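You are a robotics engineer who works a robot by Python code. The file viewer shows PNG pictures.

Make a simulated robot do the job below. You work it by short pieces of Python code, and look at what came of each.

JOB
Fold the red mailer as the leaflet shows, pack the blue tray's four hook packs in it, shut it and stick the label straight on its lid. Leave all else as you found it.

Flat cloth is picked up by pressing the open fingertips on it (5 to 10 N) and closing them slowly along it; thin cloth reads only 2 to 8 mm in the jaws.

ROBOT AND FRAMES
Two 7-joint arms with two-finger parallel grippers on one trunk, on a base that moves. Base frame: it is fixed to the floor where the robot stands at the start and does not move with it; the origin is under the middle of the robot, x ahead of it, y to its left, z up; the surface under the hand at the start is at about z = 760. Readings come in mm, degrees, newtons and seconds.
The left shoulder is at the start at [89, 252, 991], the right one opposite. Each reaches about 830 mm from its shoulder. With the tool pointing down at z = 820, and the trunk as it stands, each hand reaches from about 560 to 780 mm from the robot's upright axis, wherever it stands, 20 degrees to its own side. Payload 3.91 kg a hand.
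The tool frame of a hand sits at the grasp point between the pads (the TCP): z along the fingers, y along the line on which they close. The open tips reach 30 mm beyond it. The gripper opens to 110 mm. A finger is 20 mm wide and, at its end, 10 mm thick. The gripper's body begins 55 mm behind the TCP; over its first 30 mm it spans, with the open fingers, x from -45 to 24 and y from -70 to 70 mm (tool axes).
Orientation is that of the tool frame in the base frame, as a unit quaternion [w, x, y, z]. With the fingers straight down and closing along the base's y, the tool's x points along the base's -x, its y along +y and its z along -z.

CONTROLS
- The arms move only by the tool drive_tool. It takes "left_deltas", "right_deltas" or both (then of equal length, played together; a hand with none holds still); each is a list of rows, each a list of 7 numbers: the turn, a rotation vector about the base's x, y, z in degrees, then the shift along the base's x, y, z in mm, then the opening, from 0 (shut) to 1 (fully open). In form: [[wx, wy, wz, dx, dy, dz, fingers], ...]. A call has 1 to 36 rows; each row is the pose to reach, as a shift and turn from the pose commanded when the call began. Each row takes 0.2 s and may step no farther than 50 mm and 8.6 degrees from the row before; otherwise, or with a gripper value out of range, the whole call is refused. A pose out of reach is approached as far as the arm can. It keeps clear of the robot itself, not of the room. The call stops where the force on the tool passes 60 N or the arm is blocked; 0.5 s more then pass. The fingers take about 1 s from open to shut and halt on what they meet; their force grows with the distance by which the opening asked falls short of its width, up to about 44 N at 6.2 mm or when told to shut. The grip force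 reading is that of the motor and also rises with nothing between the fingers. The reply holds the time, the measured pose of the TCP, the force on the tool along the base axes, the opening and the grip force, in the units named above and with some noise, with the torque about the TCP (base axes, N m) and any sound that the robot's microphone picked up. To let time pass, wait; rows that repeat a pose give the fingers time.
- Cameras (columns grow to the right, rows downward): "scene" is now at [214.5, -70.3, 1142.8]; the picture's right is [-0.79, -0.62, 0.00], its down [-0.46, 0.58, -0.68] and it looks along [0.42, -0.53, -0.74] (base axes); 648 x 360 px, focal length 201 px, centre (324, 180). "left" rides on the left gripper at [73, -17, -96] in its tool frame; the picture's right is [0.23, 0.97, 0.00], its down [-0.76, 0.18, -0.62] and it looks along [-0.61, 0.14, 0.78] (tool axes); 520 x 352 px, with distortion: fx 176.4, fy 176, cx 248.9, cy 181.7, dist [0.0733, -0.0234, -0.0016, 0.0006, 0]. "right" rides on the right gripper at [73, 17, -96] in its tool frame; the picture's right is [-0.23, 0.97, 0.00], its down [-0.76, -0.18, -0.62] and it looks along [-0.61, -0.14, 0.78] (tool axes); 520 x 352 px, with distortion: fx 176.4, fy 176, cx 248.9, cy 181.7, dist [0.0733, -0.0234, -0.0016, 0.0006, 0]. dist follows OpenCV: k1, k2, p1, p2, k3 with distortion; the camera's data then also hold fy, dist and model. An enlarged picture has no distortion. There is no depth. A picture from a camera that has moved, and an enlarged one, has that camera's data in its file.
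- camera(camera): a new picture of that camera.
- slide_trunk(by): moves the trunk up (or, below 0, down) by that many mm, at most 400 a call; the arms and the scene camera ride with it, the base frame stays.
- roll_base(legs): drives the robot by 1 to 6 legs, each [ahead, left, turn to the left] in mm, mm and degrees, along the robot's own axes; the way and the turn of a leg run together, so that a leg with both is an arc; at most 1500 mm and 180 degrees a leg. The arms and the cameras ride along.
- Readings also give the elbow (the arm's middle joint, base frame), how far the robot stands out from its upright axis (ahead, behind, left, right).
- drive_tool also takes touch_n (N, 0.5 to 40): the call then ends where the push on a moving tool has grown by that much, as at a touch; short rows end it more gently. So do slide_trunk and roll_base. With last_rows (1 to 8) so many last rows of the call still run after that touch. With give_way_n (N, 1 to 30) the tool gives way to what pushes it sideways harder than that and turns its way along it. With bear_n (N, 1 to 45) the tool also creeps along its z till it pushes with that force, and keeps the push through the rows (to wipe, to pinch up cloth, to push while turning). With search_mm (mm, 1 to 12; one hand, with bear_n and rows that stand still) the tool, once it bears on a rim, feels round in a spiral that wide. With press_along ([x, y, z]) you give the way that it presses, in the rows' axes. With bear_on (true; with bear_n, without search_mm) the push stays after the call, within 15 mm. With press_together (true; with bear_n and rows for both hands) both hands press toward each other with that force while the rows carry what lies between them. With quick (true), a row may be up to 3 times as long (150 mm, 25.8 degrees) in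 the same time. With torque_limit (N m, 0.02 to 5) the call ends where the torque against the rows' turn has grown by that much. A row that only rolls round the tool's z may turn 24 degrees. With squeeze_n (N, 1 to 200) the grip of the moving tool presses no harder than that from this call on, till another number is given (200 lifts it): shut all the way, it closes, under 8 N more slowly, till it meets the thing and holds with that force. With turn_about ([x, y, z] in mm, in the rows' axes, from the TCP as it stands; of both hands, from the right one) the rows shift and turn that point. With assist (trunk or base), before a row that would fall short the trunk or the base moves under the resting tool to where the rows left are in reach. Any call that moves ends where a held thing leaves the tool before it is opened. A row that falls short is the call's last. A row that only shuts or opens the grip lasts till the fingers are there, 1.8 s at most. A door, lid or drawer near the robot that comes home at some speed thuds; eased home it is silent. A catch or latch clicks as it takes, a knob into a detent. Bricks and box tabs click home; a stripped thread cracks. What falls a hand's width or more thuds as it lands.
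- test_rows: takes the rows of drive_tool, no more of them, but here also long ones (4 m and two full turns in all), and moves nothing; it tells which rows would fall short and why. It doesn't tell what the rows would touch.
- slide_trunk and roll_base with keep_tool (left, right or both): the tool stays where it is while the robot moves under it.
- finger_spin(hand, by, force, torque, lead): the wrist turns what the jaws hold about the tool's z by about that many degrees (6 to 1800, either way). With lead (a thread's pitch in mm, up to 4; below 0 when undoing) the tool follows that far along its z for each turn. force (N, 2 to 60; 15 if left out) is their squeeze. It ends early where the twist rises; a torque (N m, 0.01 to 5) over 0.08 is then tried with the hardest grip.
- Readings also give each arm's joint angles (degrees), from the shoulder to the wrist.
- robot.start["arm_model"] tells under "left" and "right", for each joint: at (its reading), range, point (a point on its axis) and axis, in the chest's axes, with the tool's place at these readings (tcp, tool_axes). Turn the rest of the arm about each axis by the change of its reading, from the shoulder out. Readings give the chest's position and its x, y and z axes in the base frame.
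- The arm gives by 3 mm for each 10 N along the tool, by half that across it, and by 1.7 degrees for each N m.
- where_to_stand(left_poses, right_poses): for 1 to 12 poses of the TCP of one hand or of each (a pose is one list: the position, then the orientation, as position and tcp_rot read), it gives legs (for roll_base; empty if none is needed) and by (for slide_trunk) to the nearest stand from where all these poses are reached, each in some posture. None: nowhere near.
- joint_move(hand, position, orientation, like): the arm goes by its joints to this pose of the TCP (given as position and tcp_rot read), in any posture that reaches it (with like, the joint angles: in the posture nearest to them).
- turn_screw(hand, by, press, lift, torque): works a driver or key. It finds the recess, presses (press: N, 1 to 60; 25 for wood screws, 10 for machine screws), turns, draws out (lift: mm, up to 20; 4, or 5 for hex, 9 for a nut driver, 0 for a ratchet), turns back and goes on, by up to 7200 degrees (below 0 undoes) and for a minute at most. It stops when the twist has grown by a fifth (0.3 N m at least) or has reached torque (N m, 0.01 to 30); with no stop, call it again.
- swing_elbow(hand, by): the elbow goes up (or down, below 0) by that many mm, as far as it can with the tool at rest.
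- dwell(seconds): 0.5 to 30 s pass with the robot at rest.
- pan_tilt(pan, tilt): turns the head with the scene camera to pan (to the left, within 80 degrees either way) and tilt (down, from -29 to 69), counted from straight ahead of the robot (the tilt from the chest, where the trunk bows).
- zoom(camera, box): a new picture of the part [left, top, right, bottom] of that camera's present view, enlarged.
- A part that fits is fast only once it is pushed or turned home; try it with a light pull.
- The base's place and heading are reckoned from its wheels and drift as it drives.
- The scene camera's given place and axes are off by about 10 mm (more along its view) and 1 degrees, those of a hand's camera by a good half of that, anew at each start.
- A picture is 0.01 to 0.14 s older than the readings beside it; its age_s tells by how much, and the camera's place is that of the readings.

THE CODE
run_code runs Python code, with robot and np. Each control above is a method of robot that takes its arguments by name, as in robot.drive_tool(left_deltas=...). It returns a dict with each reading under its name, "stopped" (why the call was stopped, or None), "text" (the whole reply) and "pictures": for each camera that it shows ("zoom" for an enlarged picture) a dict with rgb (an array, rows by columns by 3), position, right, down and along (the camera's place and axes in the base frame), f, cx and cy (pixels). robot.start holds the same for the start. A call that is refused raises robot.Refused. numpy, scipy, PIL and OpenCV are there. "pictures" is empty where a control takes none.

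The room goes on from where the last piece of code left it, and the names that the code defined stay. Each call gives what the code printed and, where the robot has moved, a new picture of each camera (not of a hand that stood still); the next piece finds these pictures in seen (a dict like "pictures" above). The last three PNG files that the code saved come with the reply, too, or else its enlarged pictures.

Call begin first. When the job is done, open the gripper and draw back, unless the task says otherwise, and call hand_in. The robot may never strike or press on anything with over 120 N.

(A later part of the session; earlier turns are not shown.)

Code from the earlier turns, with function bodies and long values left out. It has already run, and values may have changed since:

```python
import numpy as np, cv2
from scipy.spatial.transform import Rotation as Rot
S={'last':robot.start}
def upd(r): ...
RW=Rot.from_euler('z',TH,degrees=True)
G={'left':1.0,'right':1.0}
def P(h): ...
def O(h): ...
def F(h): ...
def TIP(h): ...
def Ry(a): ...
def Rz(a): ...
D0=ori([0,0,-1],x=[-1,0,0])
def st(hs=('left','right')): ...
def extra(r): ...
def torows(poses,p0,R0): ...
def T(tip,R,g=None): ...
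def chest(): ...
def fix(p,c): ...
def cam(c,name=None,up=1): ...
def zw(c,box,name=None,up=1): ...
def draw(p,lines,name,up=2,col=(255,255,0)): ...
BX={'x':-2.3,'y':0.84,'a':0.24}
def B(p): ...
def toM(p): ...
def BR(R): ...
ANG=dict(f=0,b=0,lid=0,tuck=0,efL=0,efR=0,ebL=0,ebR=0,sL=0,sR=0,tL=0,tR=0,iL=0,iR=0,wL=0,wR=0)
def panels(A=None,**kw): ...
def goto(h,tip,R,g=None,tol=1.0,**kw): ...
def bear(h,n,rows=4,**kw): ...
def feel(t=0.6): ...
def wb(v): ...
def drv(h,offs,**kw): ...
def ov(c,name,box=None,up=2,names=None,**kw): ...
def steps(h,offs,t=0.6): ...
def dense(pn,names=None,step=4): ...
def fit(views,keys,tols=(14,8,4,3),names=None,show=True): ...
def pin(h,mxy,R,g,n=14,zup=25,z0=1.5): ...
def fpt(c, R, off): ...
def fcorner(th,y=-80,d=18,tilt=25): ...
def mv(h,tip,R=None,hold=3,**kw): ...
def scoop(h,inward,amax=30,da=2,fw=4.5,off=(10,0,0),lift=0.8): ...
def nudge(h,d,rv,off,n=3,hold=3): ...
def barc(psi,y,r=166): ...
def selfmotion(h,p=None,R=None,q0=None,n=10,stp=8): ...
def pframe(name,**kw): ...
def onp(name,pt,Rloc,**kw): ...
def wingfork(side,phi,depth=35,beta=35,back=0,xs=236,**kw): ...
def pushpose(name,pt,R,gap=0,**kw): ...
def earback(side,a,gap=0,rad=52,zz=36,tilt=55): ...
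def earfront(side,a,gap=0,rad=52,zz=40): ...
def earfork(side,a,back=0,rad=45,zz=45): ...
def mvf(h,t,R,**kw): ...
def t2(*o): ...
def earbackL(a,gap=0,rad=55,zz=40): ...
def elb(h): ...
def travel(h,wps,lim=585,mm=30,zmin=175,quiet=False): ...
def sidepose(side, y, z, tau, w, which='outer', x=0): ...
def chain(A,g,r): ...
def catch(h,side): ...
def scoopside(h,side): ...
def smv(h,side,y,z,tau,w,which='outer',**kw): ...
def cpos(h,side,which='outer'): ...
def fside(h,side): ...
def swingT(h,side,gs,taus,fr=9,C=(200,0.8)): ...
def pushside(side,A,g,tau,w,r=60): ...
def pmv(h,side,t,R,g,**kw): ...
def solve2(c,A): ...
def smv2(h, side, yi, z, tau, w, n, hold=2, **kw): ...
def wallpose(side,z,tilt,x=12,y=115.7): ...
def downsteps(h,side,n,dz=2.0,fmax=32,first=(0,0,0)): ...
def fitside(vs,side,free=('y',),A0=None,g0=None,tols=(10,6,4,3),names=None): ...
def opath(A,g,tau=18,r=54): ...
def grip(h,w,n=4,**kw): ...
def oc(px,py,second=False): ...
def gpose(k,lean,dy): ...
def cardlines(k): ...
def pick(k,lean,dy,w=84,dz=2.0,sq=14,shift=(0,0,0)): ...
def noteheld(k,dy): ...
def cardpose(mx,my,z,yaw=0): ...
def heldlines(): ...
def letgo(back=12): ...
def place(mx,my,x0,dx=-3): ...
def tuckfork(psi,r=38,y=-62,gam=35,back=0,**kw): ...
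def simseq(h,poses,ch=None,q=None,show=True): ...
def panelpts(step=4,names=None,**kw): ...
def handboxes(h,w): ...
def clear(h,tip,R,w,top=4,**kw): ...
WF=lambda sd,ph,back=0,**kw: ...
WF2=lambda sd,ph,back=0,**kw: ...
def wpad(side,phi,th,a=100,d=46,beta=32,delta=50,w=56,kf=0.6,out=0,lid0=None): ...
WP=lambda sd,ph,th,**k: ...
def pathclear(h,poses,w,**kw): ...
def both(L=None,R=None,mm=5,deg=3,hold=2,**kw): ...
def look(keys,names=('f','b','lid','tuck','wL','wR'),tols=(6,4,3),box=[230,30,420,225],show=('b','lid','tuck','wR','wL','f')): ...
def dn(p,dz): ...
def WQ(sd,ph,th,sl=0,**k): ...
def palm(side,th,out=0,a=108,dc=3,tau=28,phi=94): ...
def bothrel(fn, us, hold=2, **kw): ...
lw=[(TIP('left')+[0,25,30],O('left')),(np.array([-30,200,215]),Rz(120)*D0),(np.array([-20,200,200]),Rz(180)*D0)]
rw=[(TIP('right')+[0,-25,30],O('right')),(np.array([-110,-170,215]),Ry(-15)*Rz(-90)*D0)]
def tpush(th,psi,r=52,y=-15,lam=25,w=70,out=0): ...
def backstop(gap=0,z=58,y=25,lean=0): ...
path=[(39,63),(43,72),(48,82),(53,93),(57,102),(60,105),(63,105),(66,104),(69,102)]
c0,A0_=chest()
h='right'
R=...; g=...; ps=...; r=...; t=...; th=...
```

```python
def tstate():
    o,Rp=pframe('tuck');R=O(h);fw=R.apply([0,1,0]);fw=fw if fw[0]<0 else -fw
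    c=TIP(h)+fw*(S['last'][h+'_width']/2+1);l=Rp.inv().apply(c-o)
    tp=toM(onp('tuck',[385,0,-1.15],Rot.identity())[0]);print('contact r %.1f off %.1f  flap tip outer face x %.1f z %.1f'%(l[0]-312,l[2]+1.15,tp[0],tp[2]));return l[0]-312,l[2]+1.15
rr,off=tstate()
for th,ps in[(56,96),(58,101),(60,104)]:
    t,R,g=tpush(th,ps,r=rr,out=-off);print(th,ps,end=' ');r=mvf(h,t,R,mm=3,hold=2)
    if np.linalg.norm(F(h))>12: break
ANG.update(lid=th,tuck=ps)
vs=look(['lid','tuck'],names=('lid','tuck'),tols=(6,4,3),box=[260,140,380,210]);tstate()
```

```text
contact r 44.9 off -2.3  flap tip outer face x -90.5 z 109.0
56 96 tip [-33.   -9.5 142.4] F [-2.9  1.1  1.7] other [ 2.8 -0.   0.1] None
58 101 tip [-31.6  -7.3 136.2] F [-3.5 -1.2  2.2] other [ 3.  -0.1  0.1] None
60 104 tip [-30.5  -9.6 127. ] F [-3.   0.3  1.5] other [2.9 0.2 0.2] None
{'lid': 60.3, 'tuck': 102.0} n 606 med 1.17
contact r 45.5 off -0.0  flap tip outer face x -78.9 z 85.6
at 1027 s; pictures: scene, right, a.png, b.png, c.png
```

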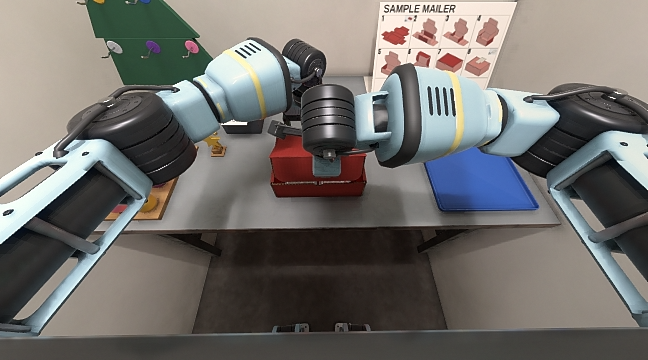

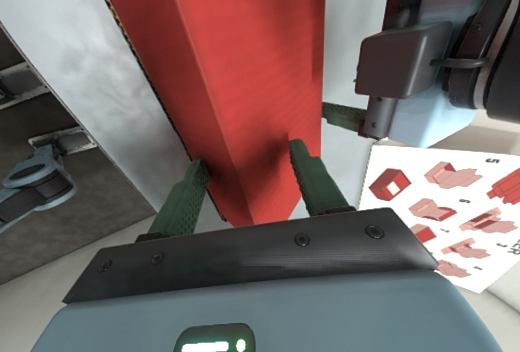

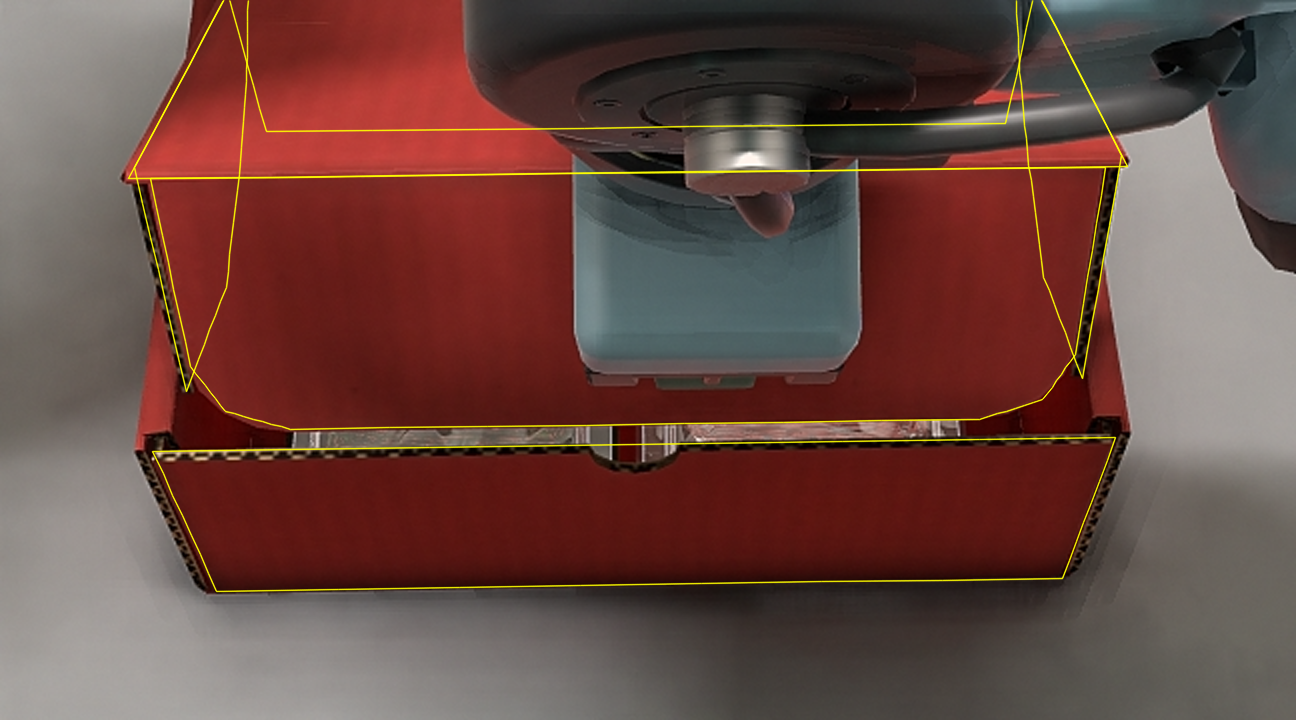

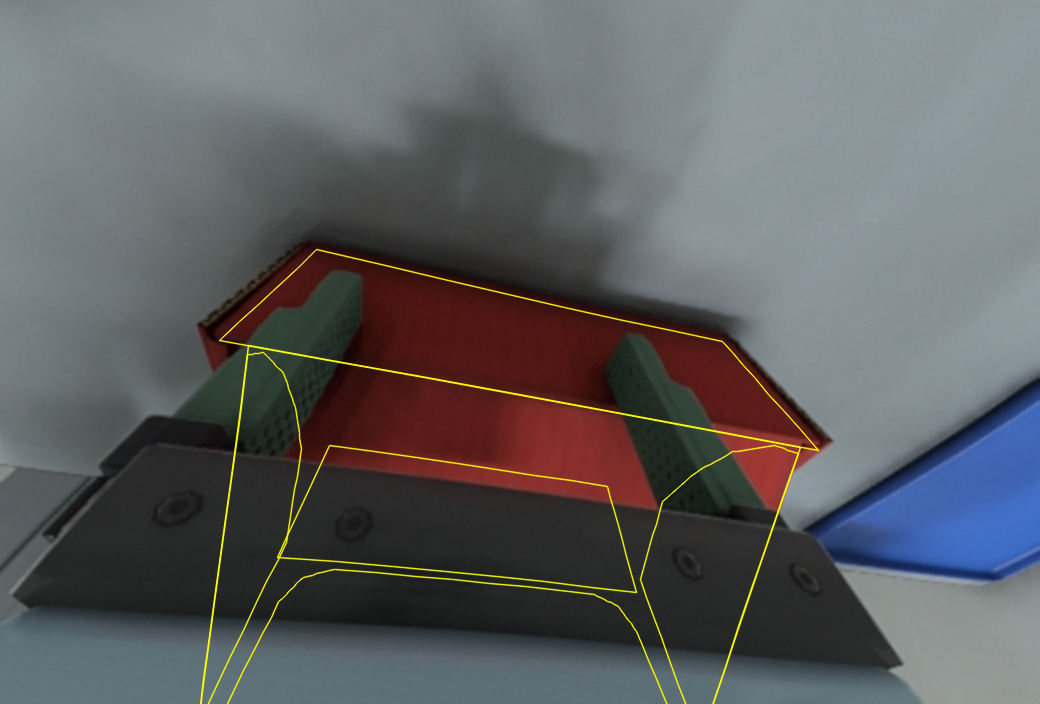

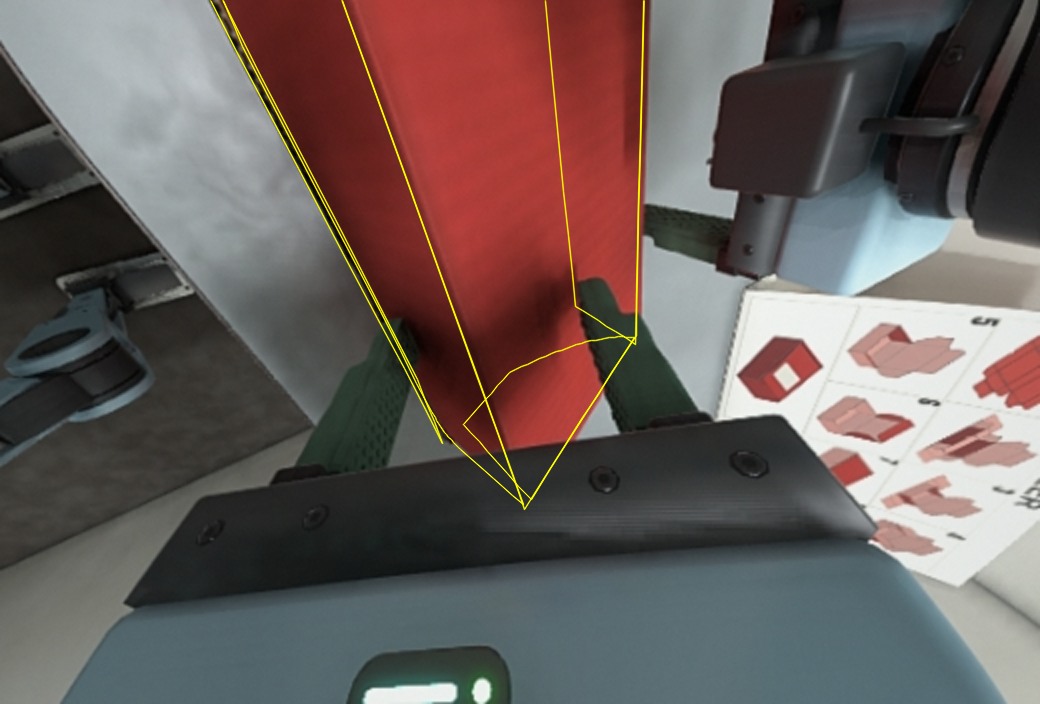

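```python
p=zw('right',[100,0,200,100],'a.png',2);print(toM(p['position']))
draw(p,[panels()[k] for k in('f','tuck')],'b.png',2)
```

```text
[-72.5  59.  250.9]
at 1027 s; pictures: a.png, b.png
```

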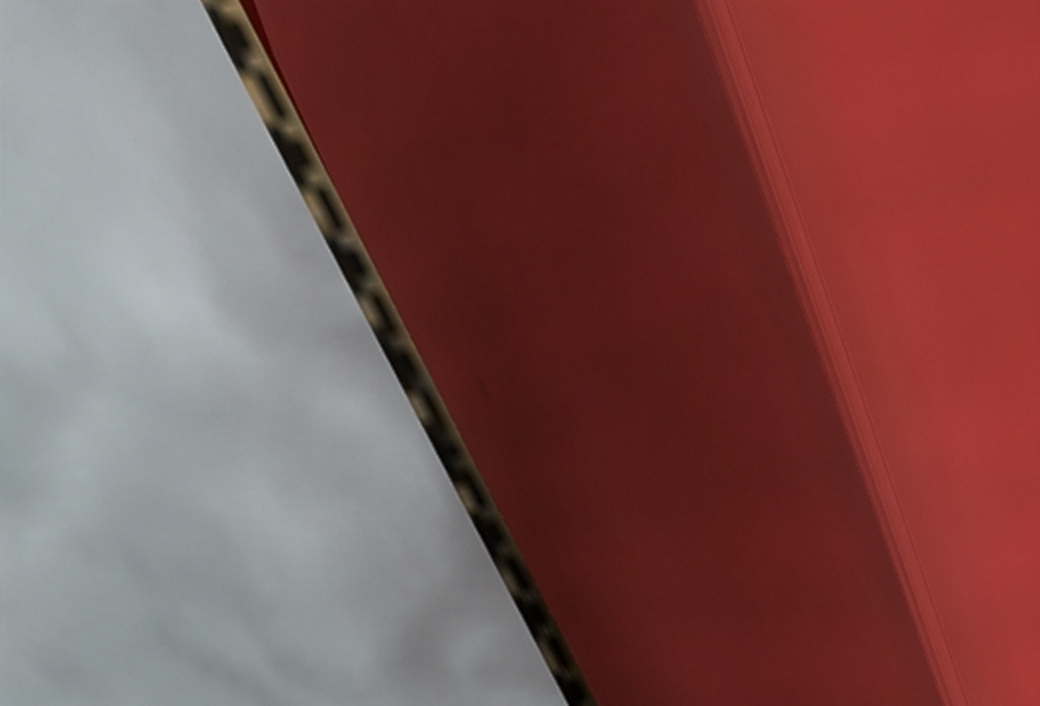

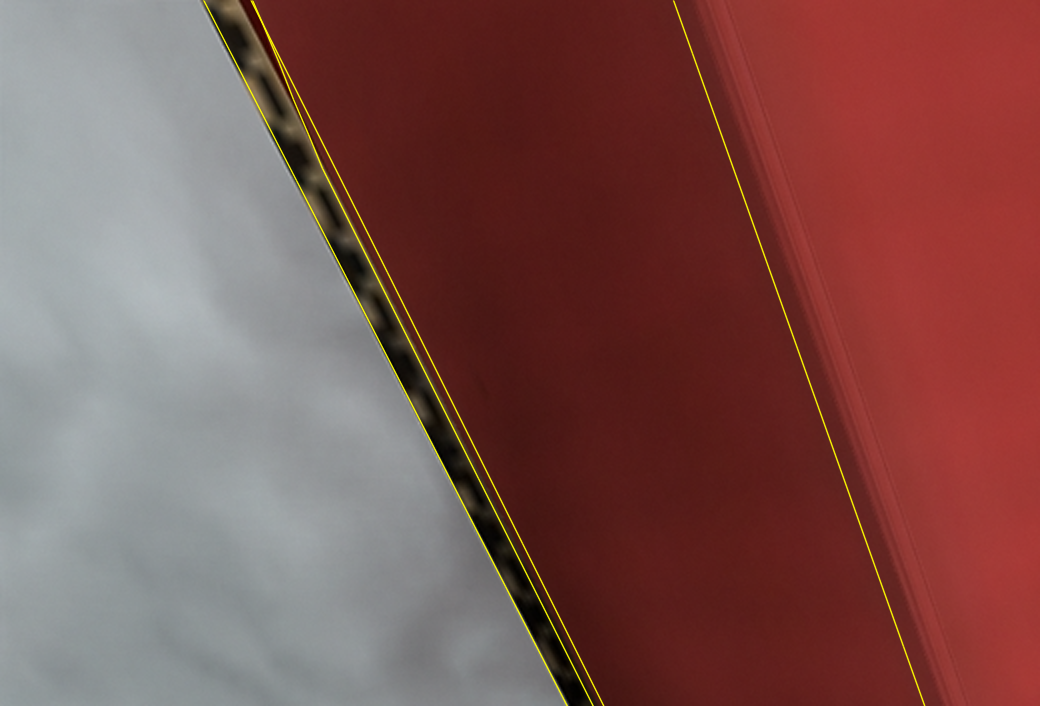

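```python
r=drv(h,[[0.6,0,-0.3],[1.0,0,-0.8],[1.0,0,-0.8],[1.0,0,-0.8]])
r=drv(h,[[0,0,-1.5*i] for i in range(1,7)]+[[0,0,-9]]*3);feel()
p=zw('right',[100,0,200,100],'a.png',2);p=zw('scene',[260,140,380,210],'b.png',2)
```

```text
t=1028.3 stopped=None
 R tcp=[-42.4  -9.8 153.1] tip=[-29.9  -9.6 125.9] z=[ 0.42  0.01 -0.91] x=[-0.01  1.    0.01] F=[-3.4 -0.3  1. ] w=70.2 gf=1.2 elb=[-140. -319.  325.] out=[725.0, 292.0, 311.0, 374.0]
t=1030.2 stopped=None
 R tcp=[-42.2  -9.6 143.9] tip=[-29.5  -9.4 116.7] z=[ 0.42  0.01 -0.91] x=[-0.01  1.    0.  ] F=[-2.6  0.1  1.8] w=70.1 gf=0.8 elb=[-141. -319.  317.] out=[725.0, 292.0, 311.0, 374.0]
FL [ 2.  -0.6  0.2] FR [-2.6 -0.9  1.3]
at 1031 s; pictures: scene, right, a.png, b.png
```

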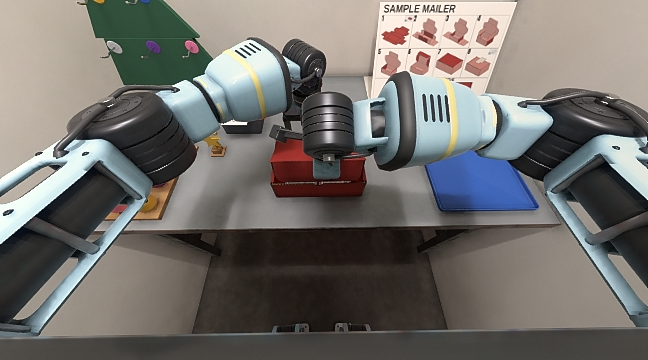

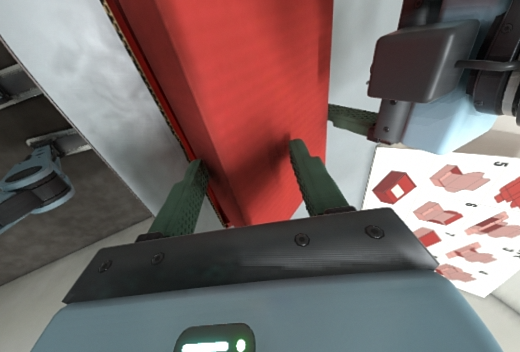

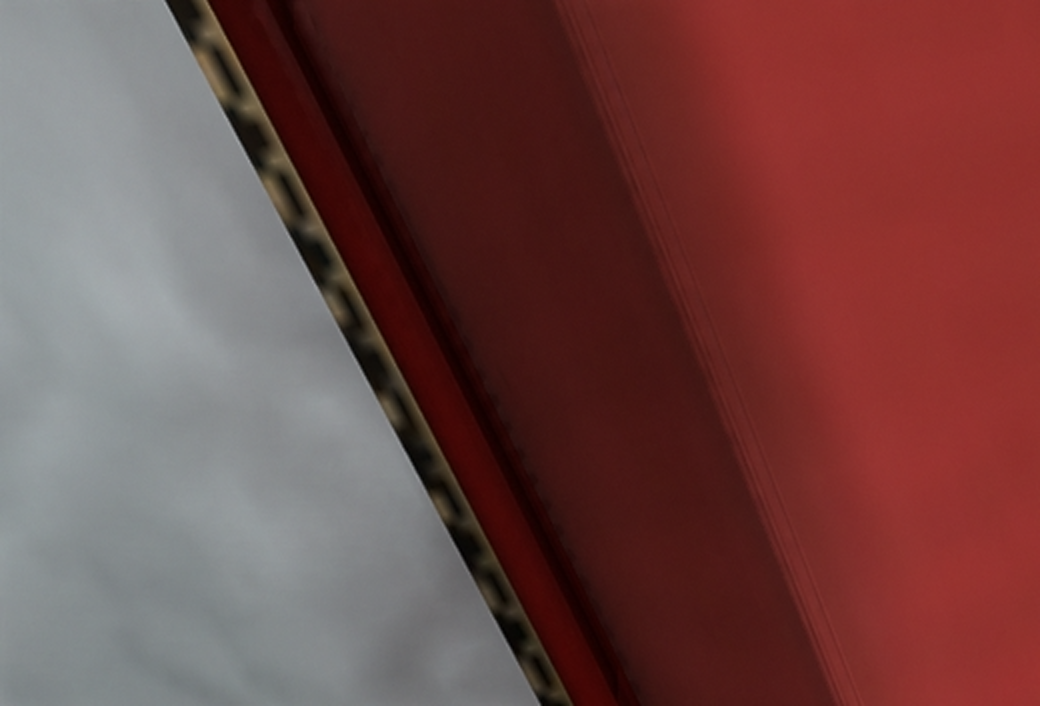

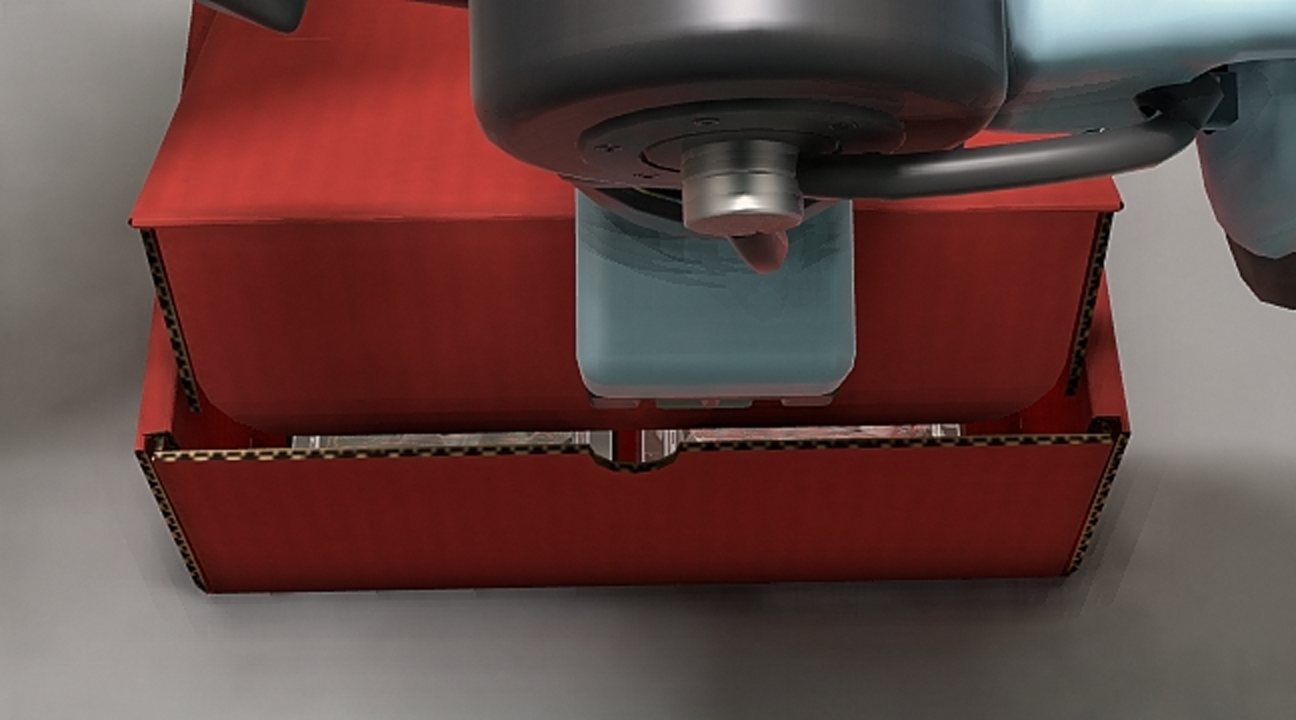

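```python
r=drv(h,[[-0.55*i,0,-1.6*i] for i in range(1,9)]+[[-4.4,0,-12.8]]*3)
ANG.update(lid=68.5,tuck=102)
vs=look(['lid','tuck'],names=('lid','tuck'),tols=(6,4,3),box=[260,140,380,210]);tstate()
print(clear(h,TIP(h),O(h),70,top=4))
```

```text
t=1033.1 stopped=None
 R tcp=[-46.1  -8.2 130.7] tip=[-33.3  -8.1 103.6] z=[ 0.43  0.   -0.9 ] x=[-0.01  1.    0.  ] F=[-1.3  0.7  1.9] w=70.4 gf=1.7 elb=[-141. -318.  309.] out=[725.0, 292.0, 311.0, 374.0]
{'lid': 66.6, 'tuck': 101.4} n 556 med 1.13
contact r 52.6 off 1.7  flap tip outer face x -79.3 z 68.5
[(-1.9, 'f-', 'tuck'), (0.5, 'f+', 'lid'), (3.3, 'f-', 'f'), (15.4, 'F-', 'tuck')]
at 1033 s; pictures: scene, right, a.png, b.png, c.png
```

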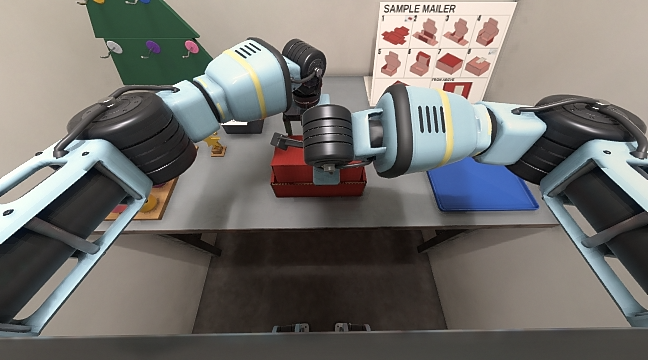

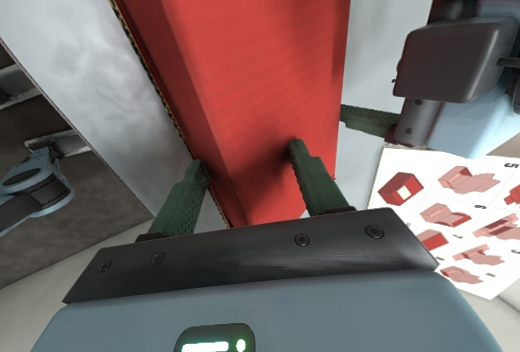

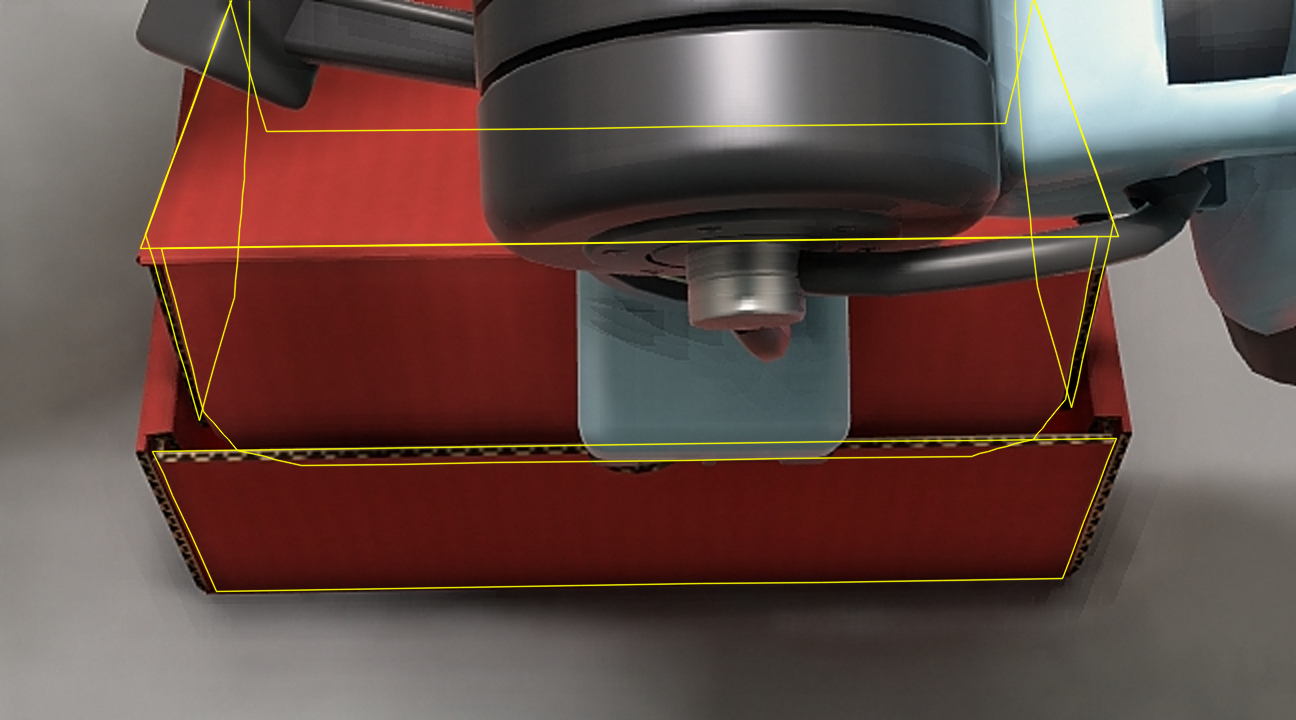

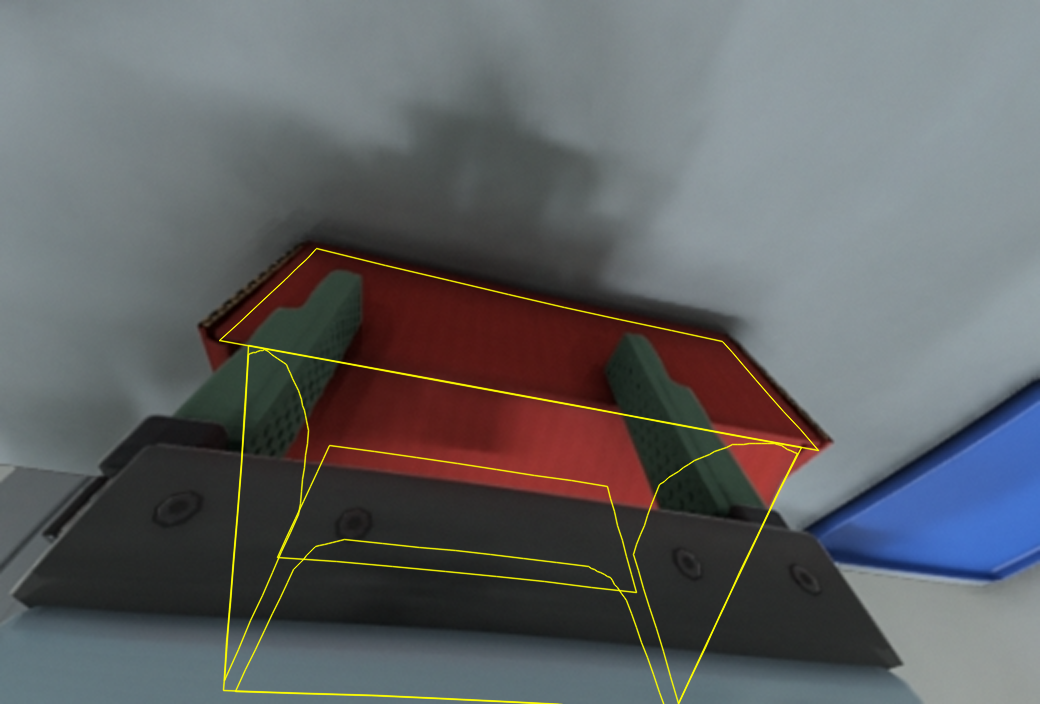

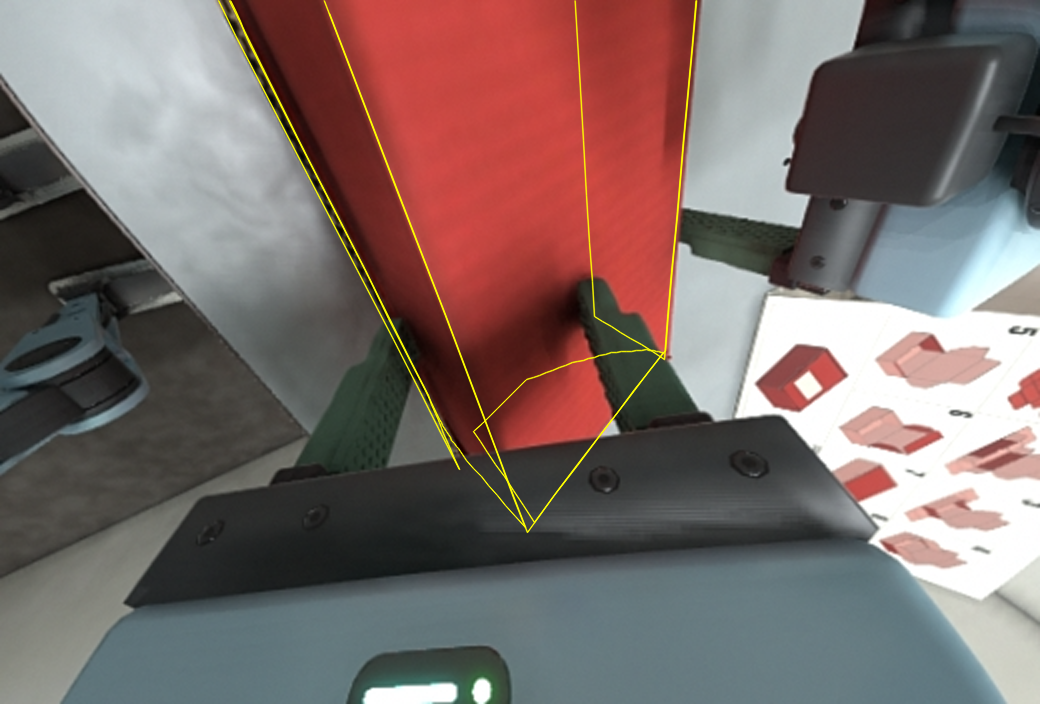

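```python
def pivot(dlam,dw,dz,n=2,hold=2):
    R0=O(h);w0=G[h]*110;fw=R0.apply([0,1,0]);sg=1 if fw[0]>0 else -1   # +: toward the far finger
    c=TIP(h)+R0.apply([0,sg*w0/2,0]);ps=[]
    for i in range(1,n+1):
        R=Rot.from_rotvec(Rz(BX['a']).apply([0,np.radians(dlam*i/n),0]))*R0;w=w0+dw
        ps.append(T(c+[0,0,dz*i/n]-R.apply([0,sg*w/2,0]),R,w/110))
    r=upd(robot.drive_tool(right_deltas=torows(ps+[ps[-1]]*hold,P(h),O(h))));extra(r);G[h]=w/110
    print('far',toM(TIP(h)+O(h).apply([0,sg*w/2,0])),'near',toM(TIP(h)-O(h).apply([0,sg*w/2,0])),RW.inv().apply(r.get('right_mean force',r['right_force'])),r['stopped'])
pivot(3,0,-2.0)
t=TIP('left');travel('left',[T(t+[18,0,5],O('left')),T(t+[20,30,70],O('left')),T(np.array([100,180,160]),O('left'))],mm=15)
for i in range(4): pivot(2.5,4.5,-1.2)
p=zw('scene',[260,140,380,210],'a.png',2);p=cam('right','b.png',2)
```

```text
far [ -9.3 -15.5 117.7] near [-73.9 -15.4  90.7] [-0.6  1.   2.6] None
t=1039.1 stopped=None
 L tcp=[ 99.  179.9 192.1] tip=[ 99.  179.9 162.1] z=[ 0.  0. -1.] x=[1.   0.01 0.  ] F=[ 0.6 -1.  -0.6] w=100.6 gf=0.0 elb=[-148.  362.  357.] out=[728.0, 292.0, 434.0, 374.0]
far [ -9.3 -15.9 116.5] near [-79.3 -15.7  90.9] [-0.2  0.1  2.5] None
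far [ -8.9 -16.4 114.4] near [-84.2 -15.9  90.5] [ 1.1 -1.3  1.8] None
far [ -8.8 -14.5 113.7] near [-89.4 -14.2  91.9] [1.6 0.2 1.9] None
far [ -8.7 -15.4 112.4] near [-94.6 -15.2  93.1] [-0.4 -0.2  3.3] None
at 1043 s; pictures: scene, right, left, a.png, b.png
```

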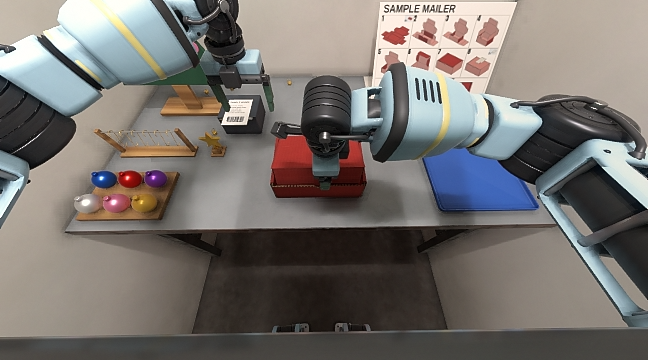

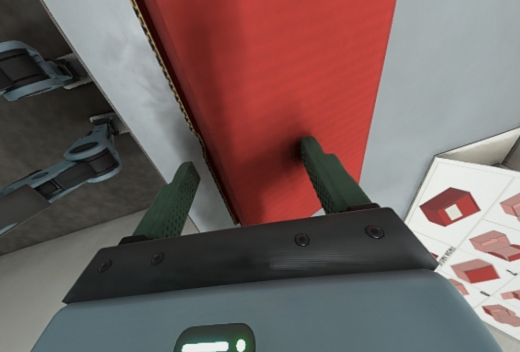

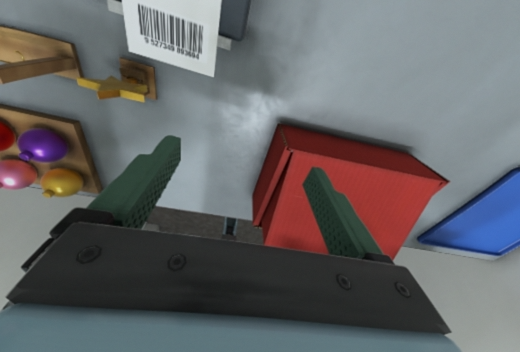

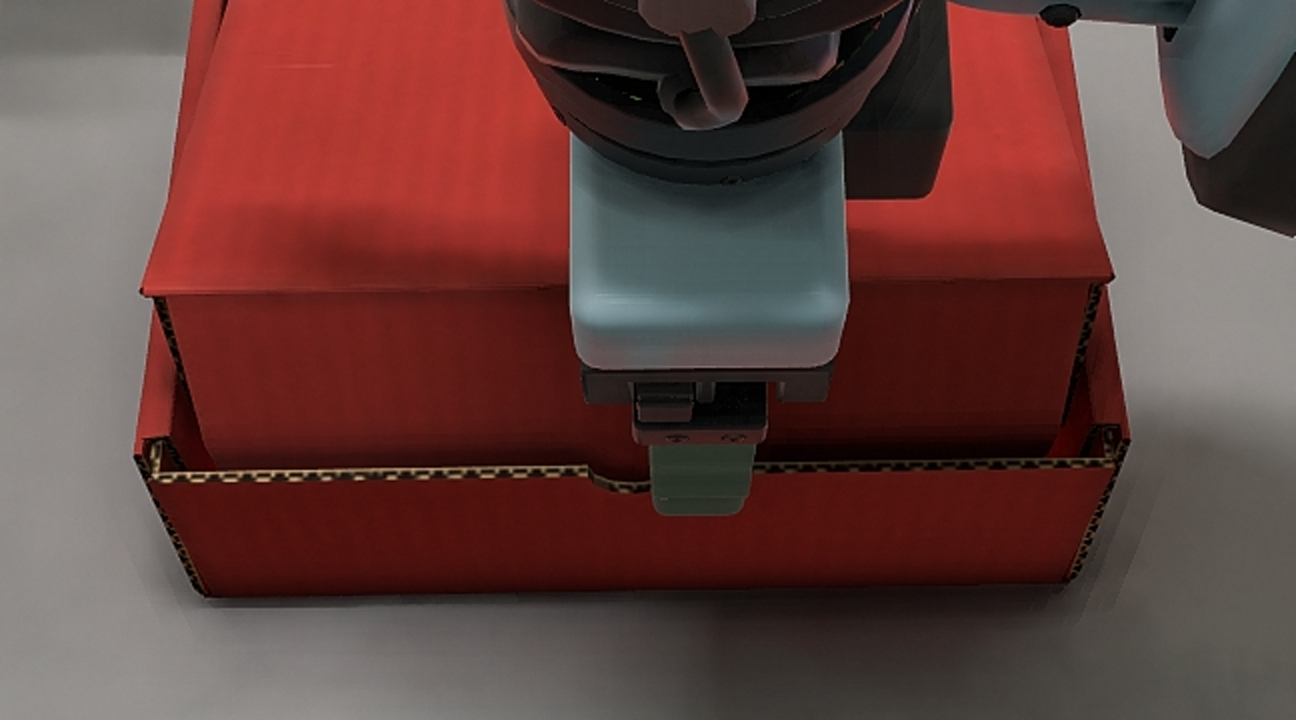

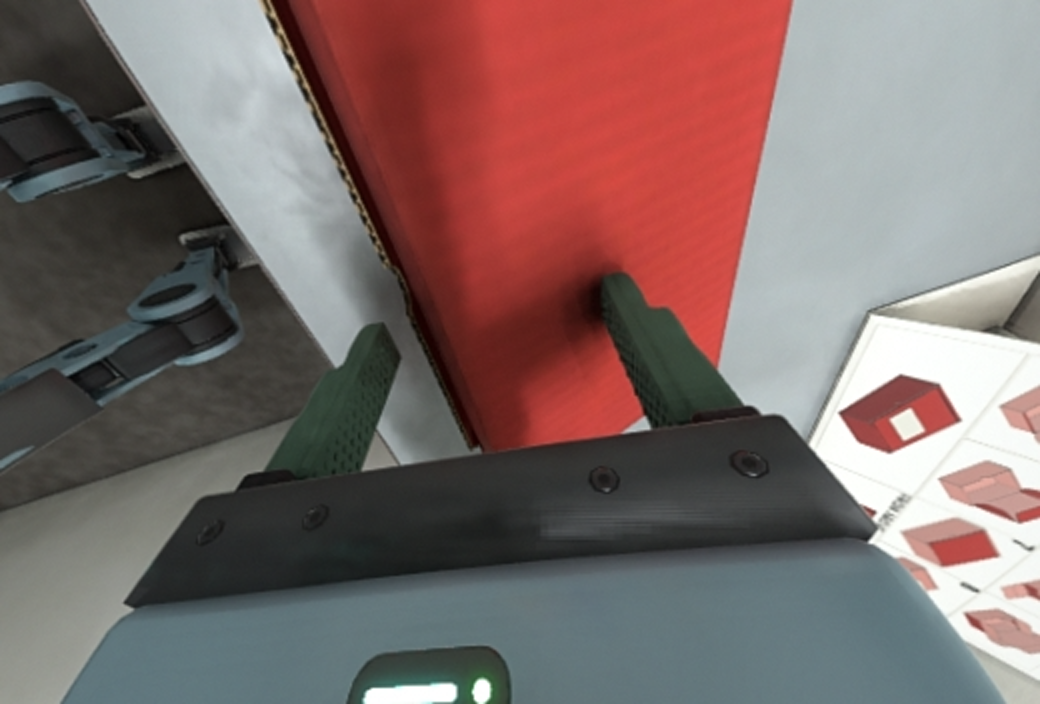

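```python
st()
print(ANG,BX)
cam('scene','s.png',2); cam('right','r.png',2); cam('left','l.png',2)
```

```text
t=1042.7 stopped=None
 L tcp=[ 99.  179.9 191.9] tip=[ 99.  179.9 161.9] z=[-0.  0. -1.] x=[ 1.    0.01 -0.  ] F=[-0.8  0.2 -0.5] w=100.6 gf=0.0 elb=[-148.  362.  357.]
 R tcp=[-50.7  -9.1 132. ] tip=[-44.1  -9.  102.7] z=[ 0.22  0.   -0.98] x=[-0.01  1.    0.  ] F=[ 0.3 -0.3  3.7] w=87.7 gf=0.7 elb=[-141. -312.  307.] out=[728.0, 292.0, 433.0, 371.0]
{'f': 89, 'b': 90.5, 'lid': 66.56753715585972, 'tuck': 101.37229908553236, 'efL': 90, 'efR': 91, 'ebL': 88, 'ebR': 86.5, 'sL': 89, 'sR': 89, 'tL': 90, 'tR': 90, 'iL': 90, 'iR': 90, 'wL': 88, 'wR': 88} {'x': 7.4, 'y': 6.630517840239487, 'a': 0.41821650312153186}
at 1043 s; pictures: s.png, r.png, l.png
```

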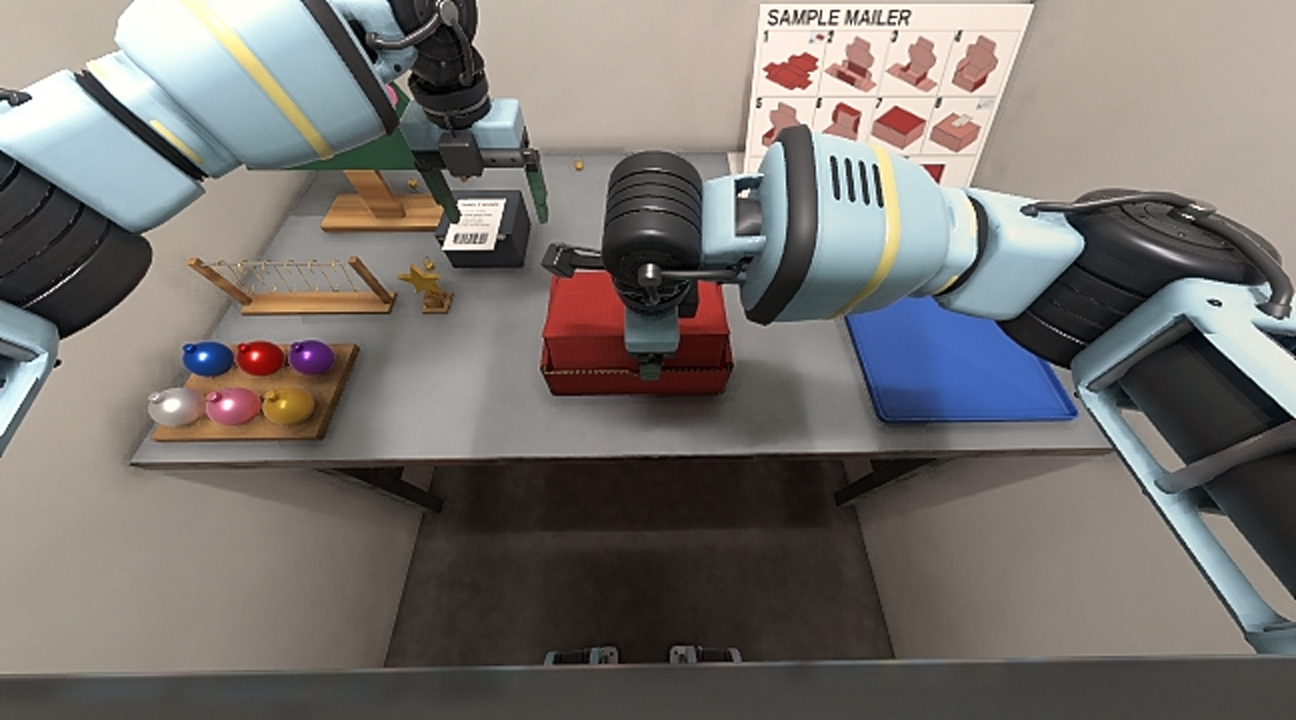

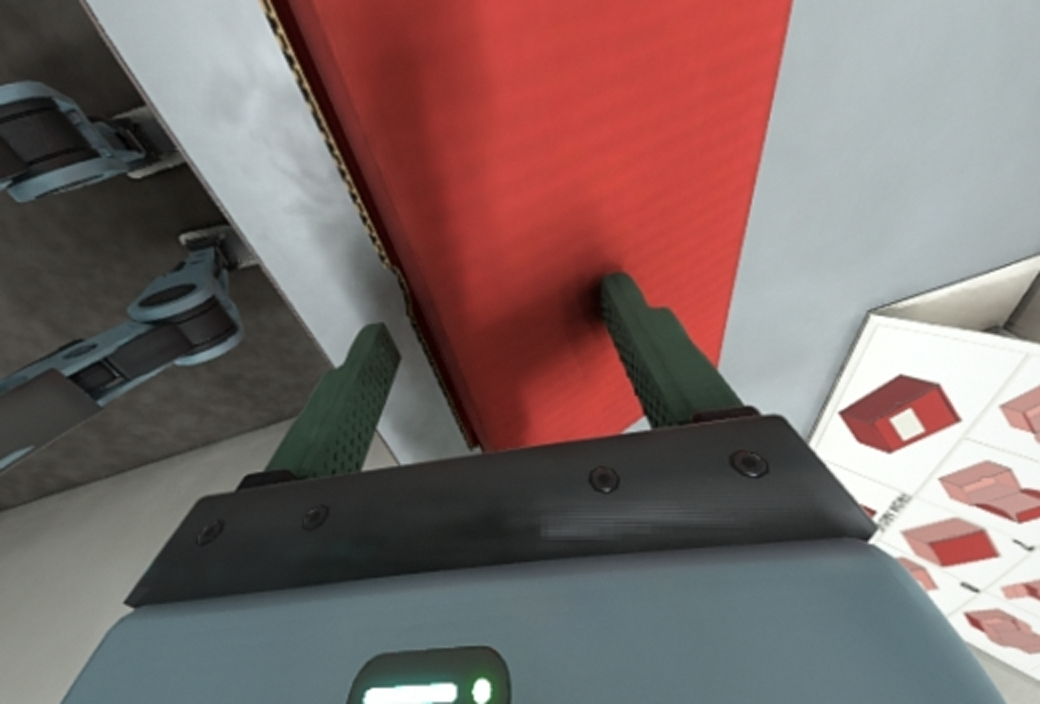

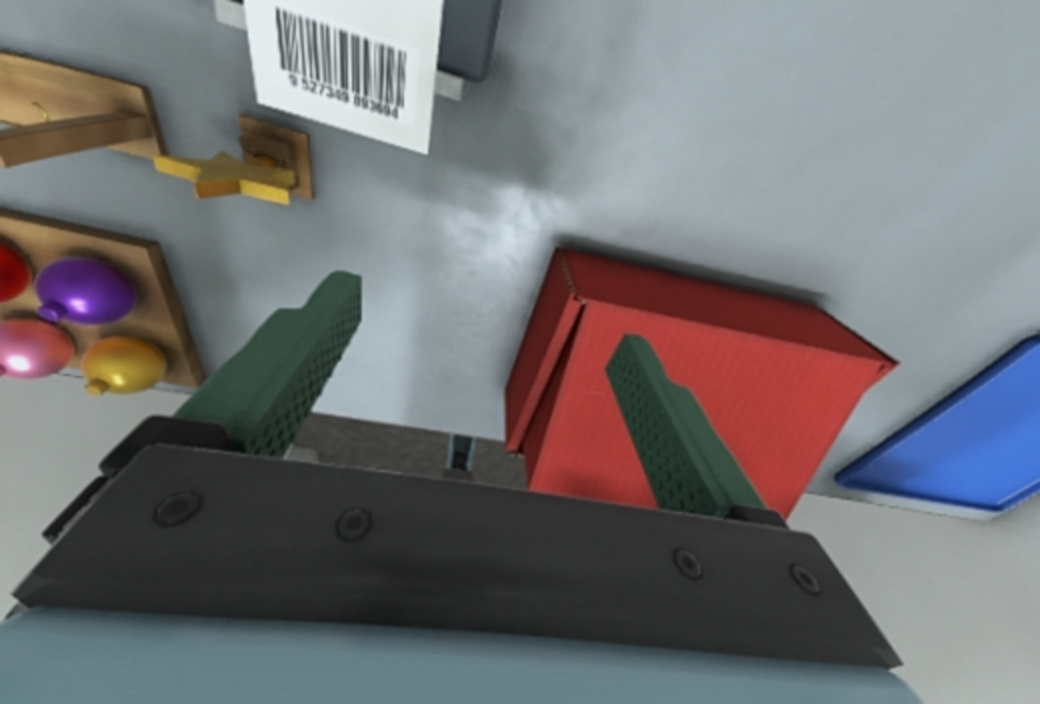

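```python
h='right'
def fartip():
    R0=O('right');w0=G['right']*110;fw=R0.apply([0,1,0]);sg=1 if fw[0]>0 else -1
    return toM(TIP('right')+R0.apply([0,sg*w0/2,0])),toM(TIP('right')-R0.apply([0,sg*w0/2,0]))
for dx,dz in[(-2.2,-7),(-1.6,-7)]:
    r=drv('right',[[dx/2,0,dz/2],[dx,0,dz],[dx,0,dz],[dx,0,dz]])
    print(fartip(),RW.inv().apply(r.get('right_mean force',r['right_force'])))
    if r['stopped'] or np.linalg.norm(r['right_force'])>9: break
p=zw('scene',[255,110,385,215],'z.png',2); cam('right','r.png',2); cam('left','l.png',2)
```

```text
t=1043.6 stopped=None
 R tcp=[-53.3  -9.6 125.1] tip=[-46.7  -9.5  95.8] z=[ 0.22  0.   -0.98] x=[-0.01  1.    0.  ] F=[1.1 0.2 2.1] w=87.8 gf=0.4 elb=[-144. -313.  305.] out=[728.0, 292.0, 434.0, 371.0]
(array([-11.3, -15.8, 105.4]), array([-97.2, -15.6,  86.2])) [ 0.6 -0.1  2.5]
t=1044.6 stopped=None
 R tcp=[-55.1 -10.1 117.1] tip=[-48.7 -10.   87.8] z=[ 0.22  0.   -0.98] x=[-0.01  1.    0.  ] F=[-0.2 -0.2 -1. ] w=87.7 gf=0.5 elb=[-146. -312.  302.] out=[728.0, 291.0, 433.0, 371.0]
(array([-13.2, -16.3,  97.3]), array([-99.1, -16.1,  78.3])) [0.7 0.4 0.9]
at 1045 s; pictures: scene, right, z.png, r.png, l.png
```

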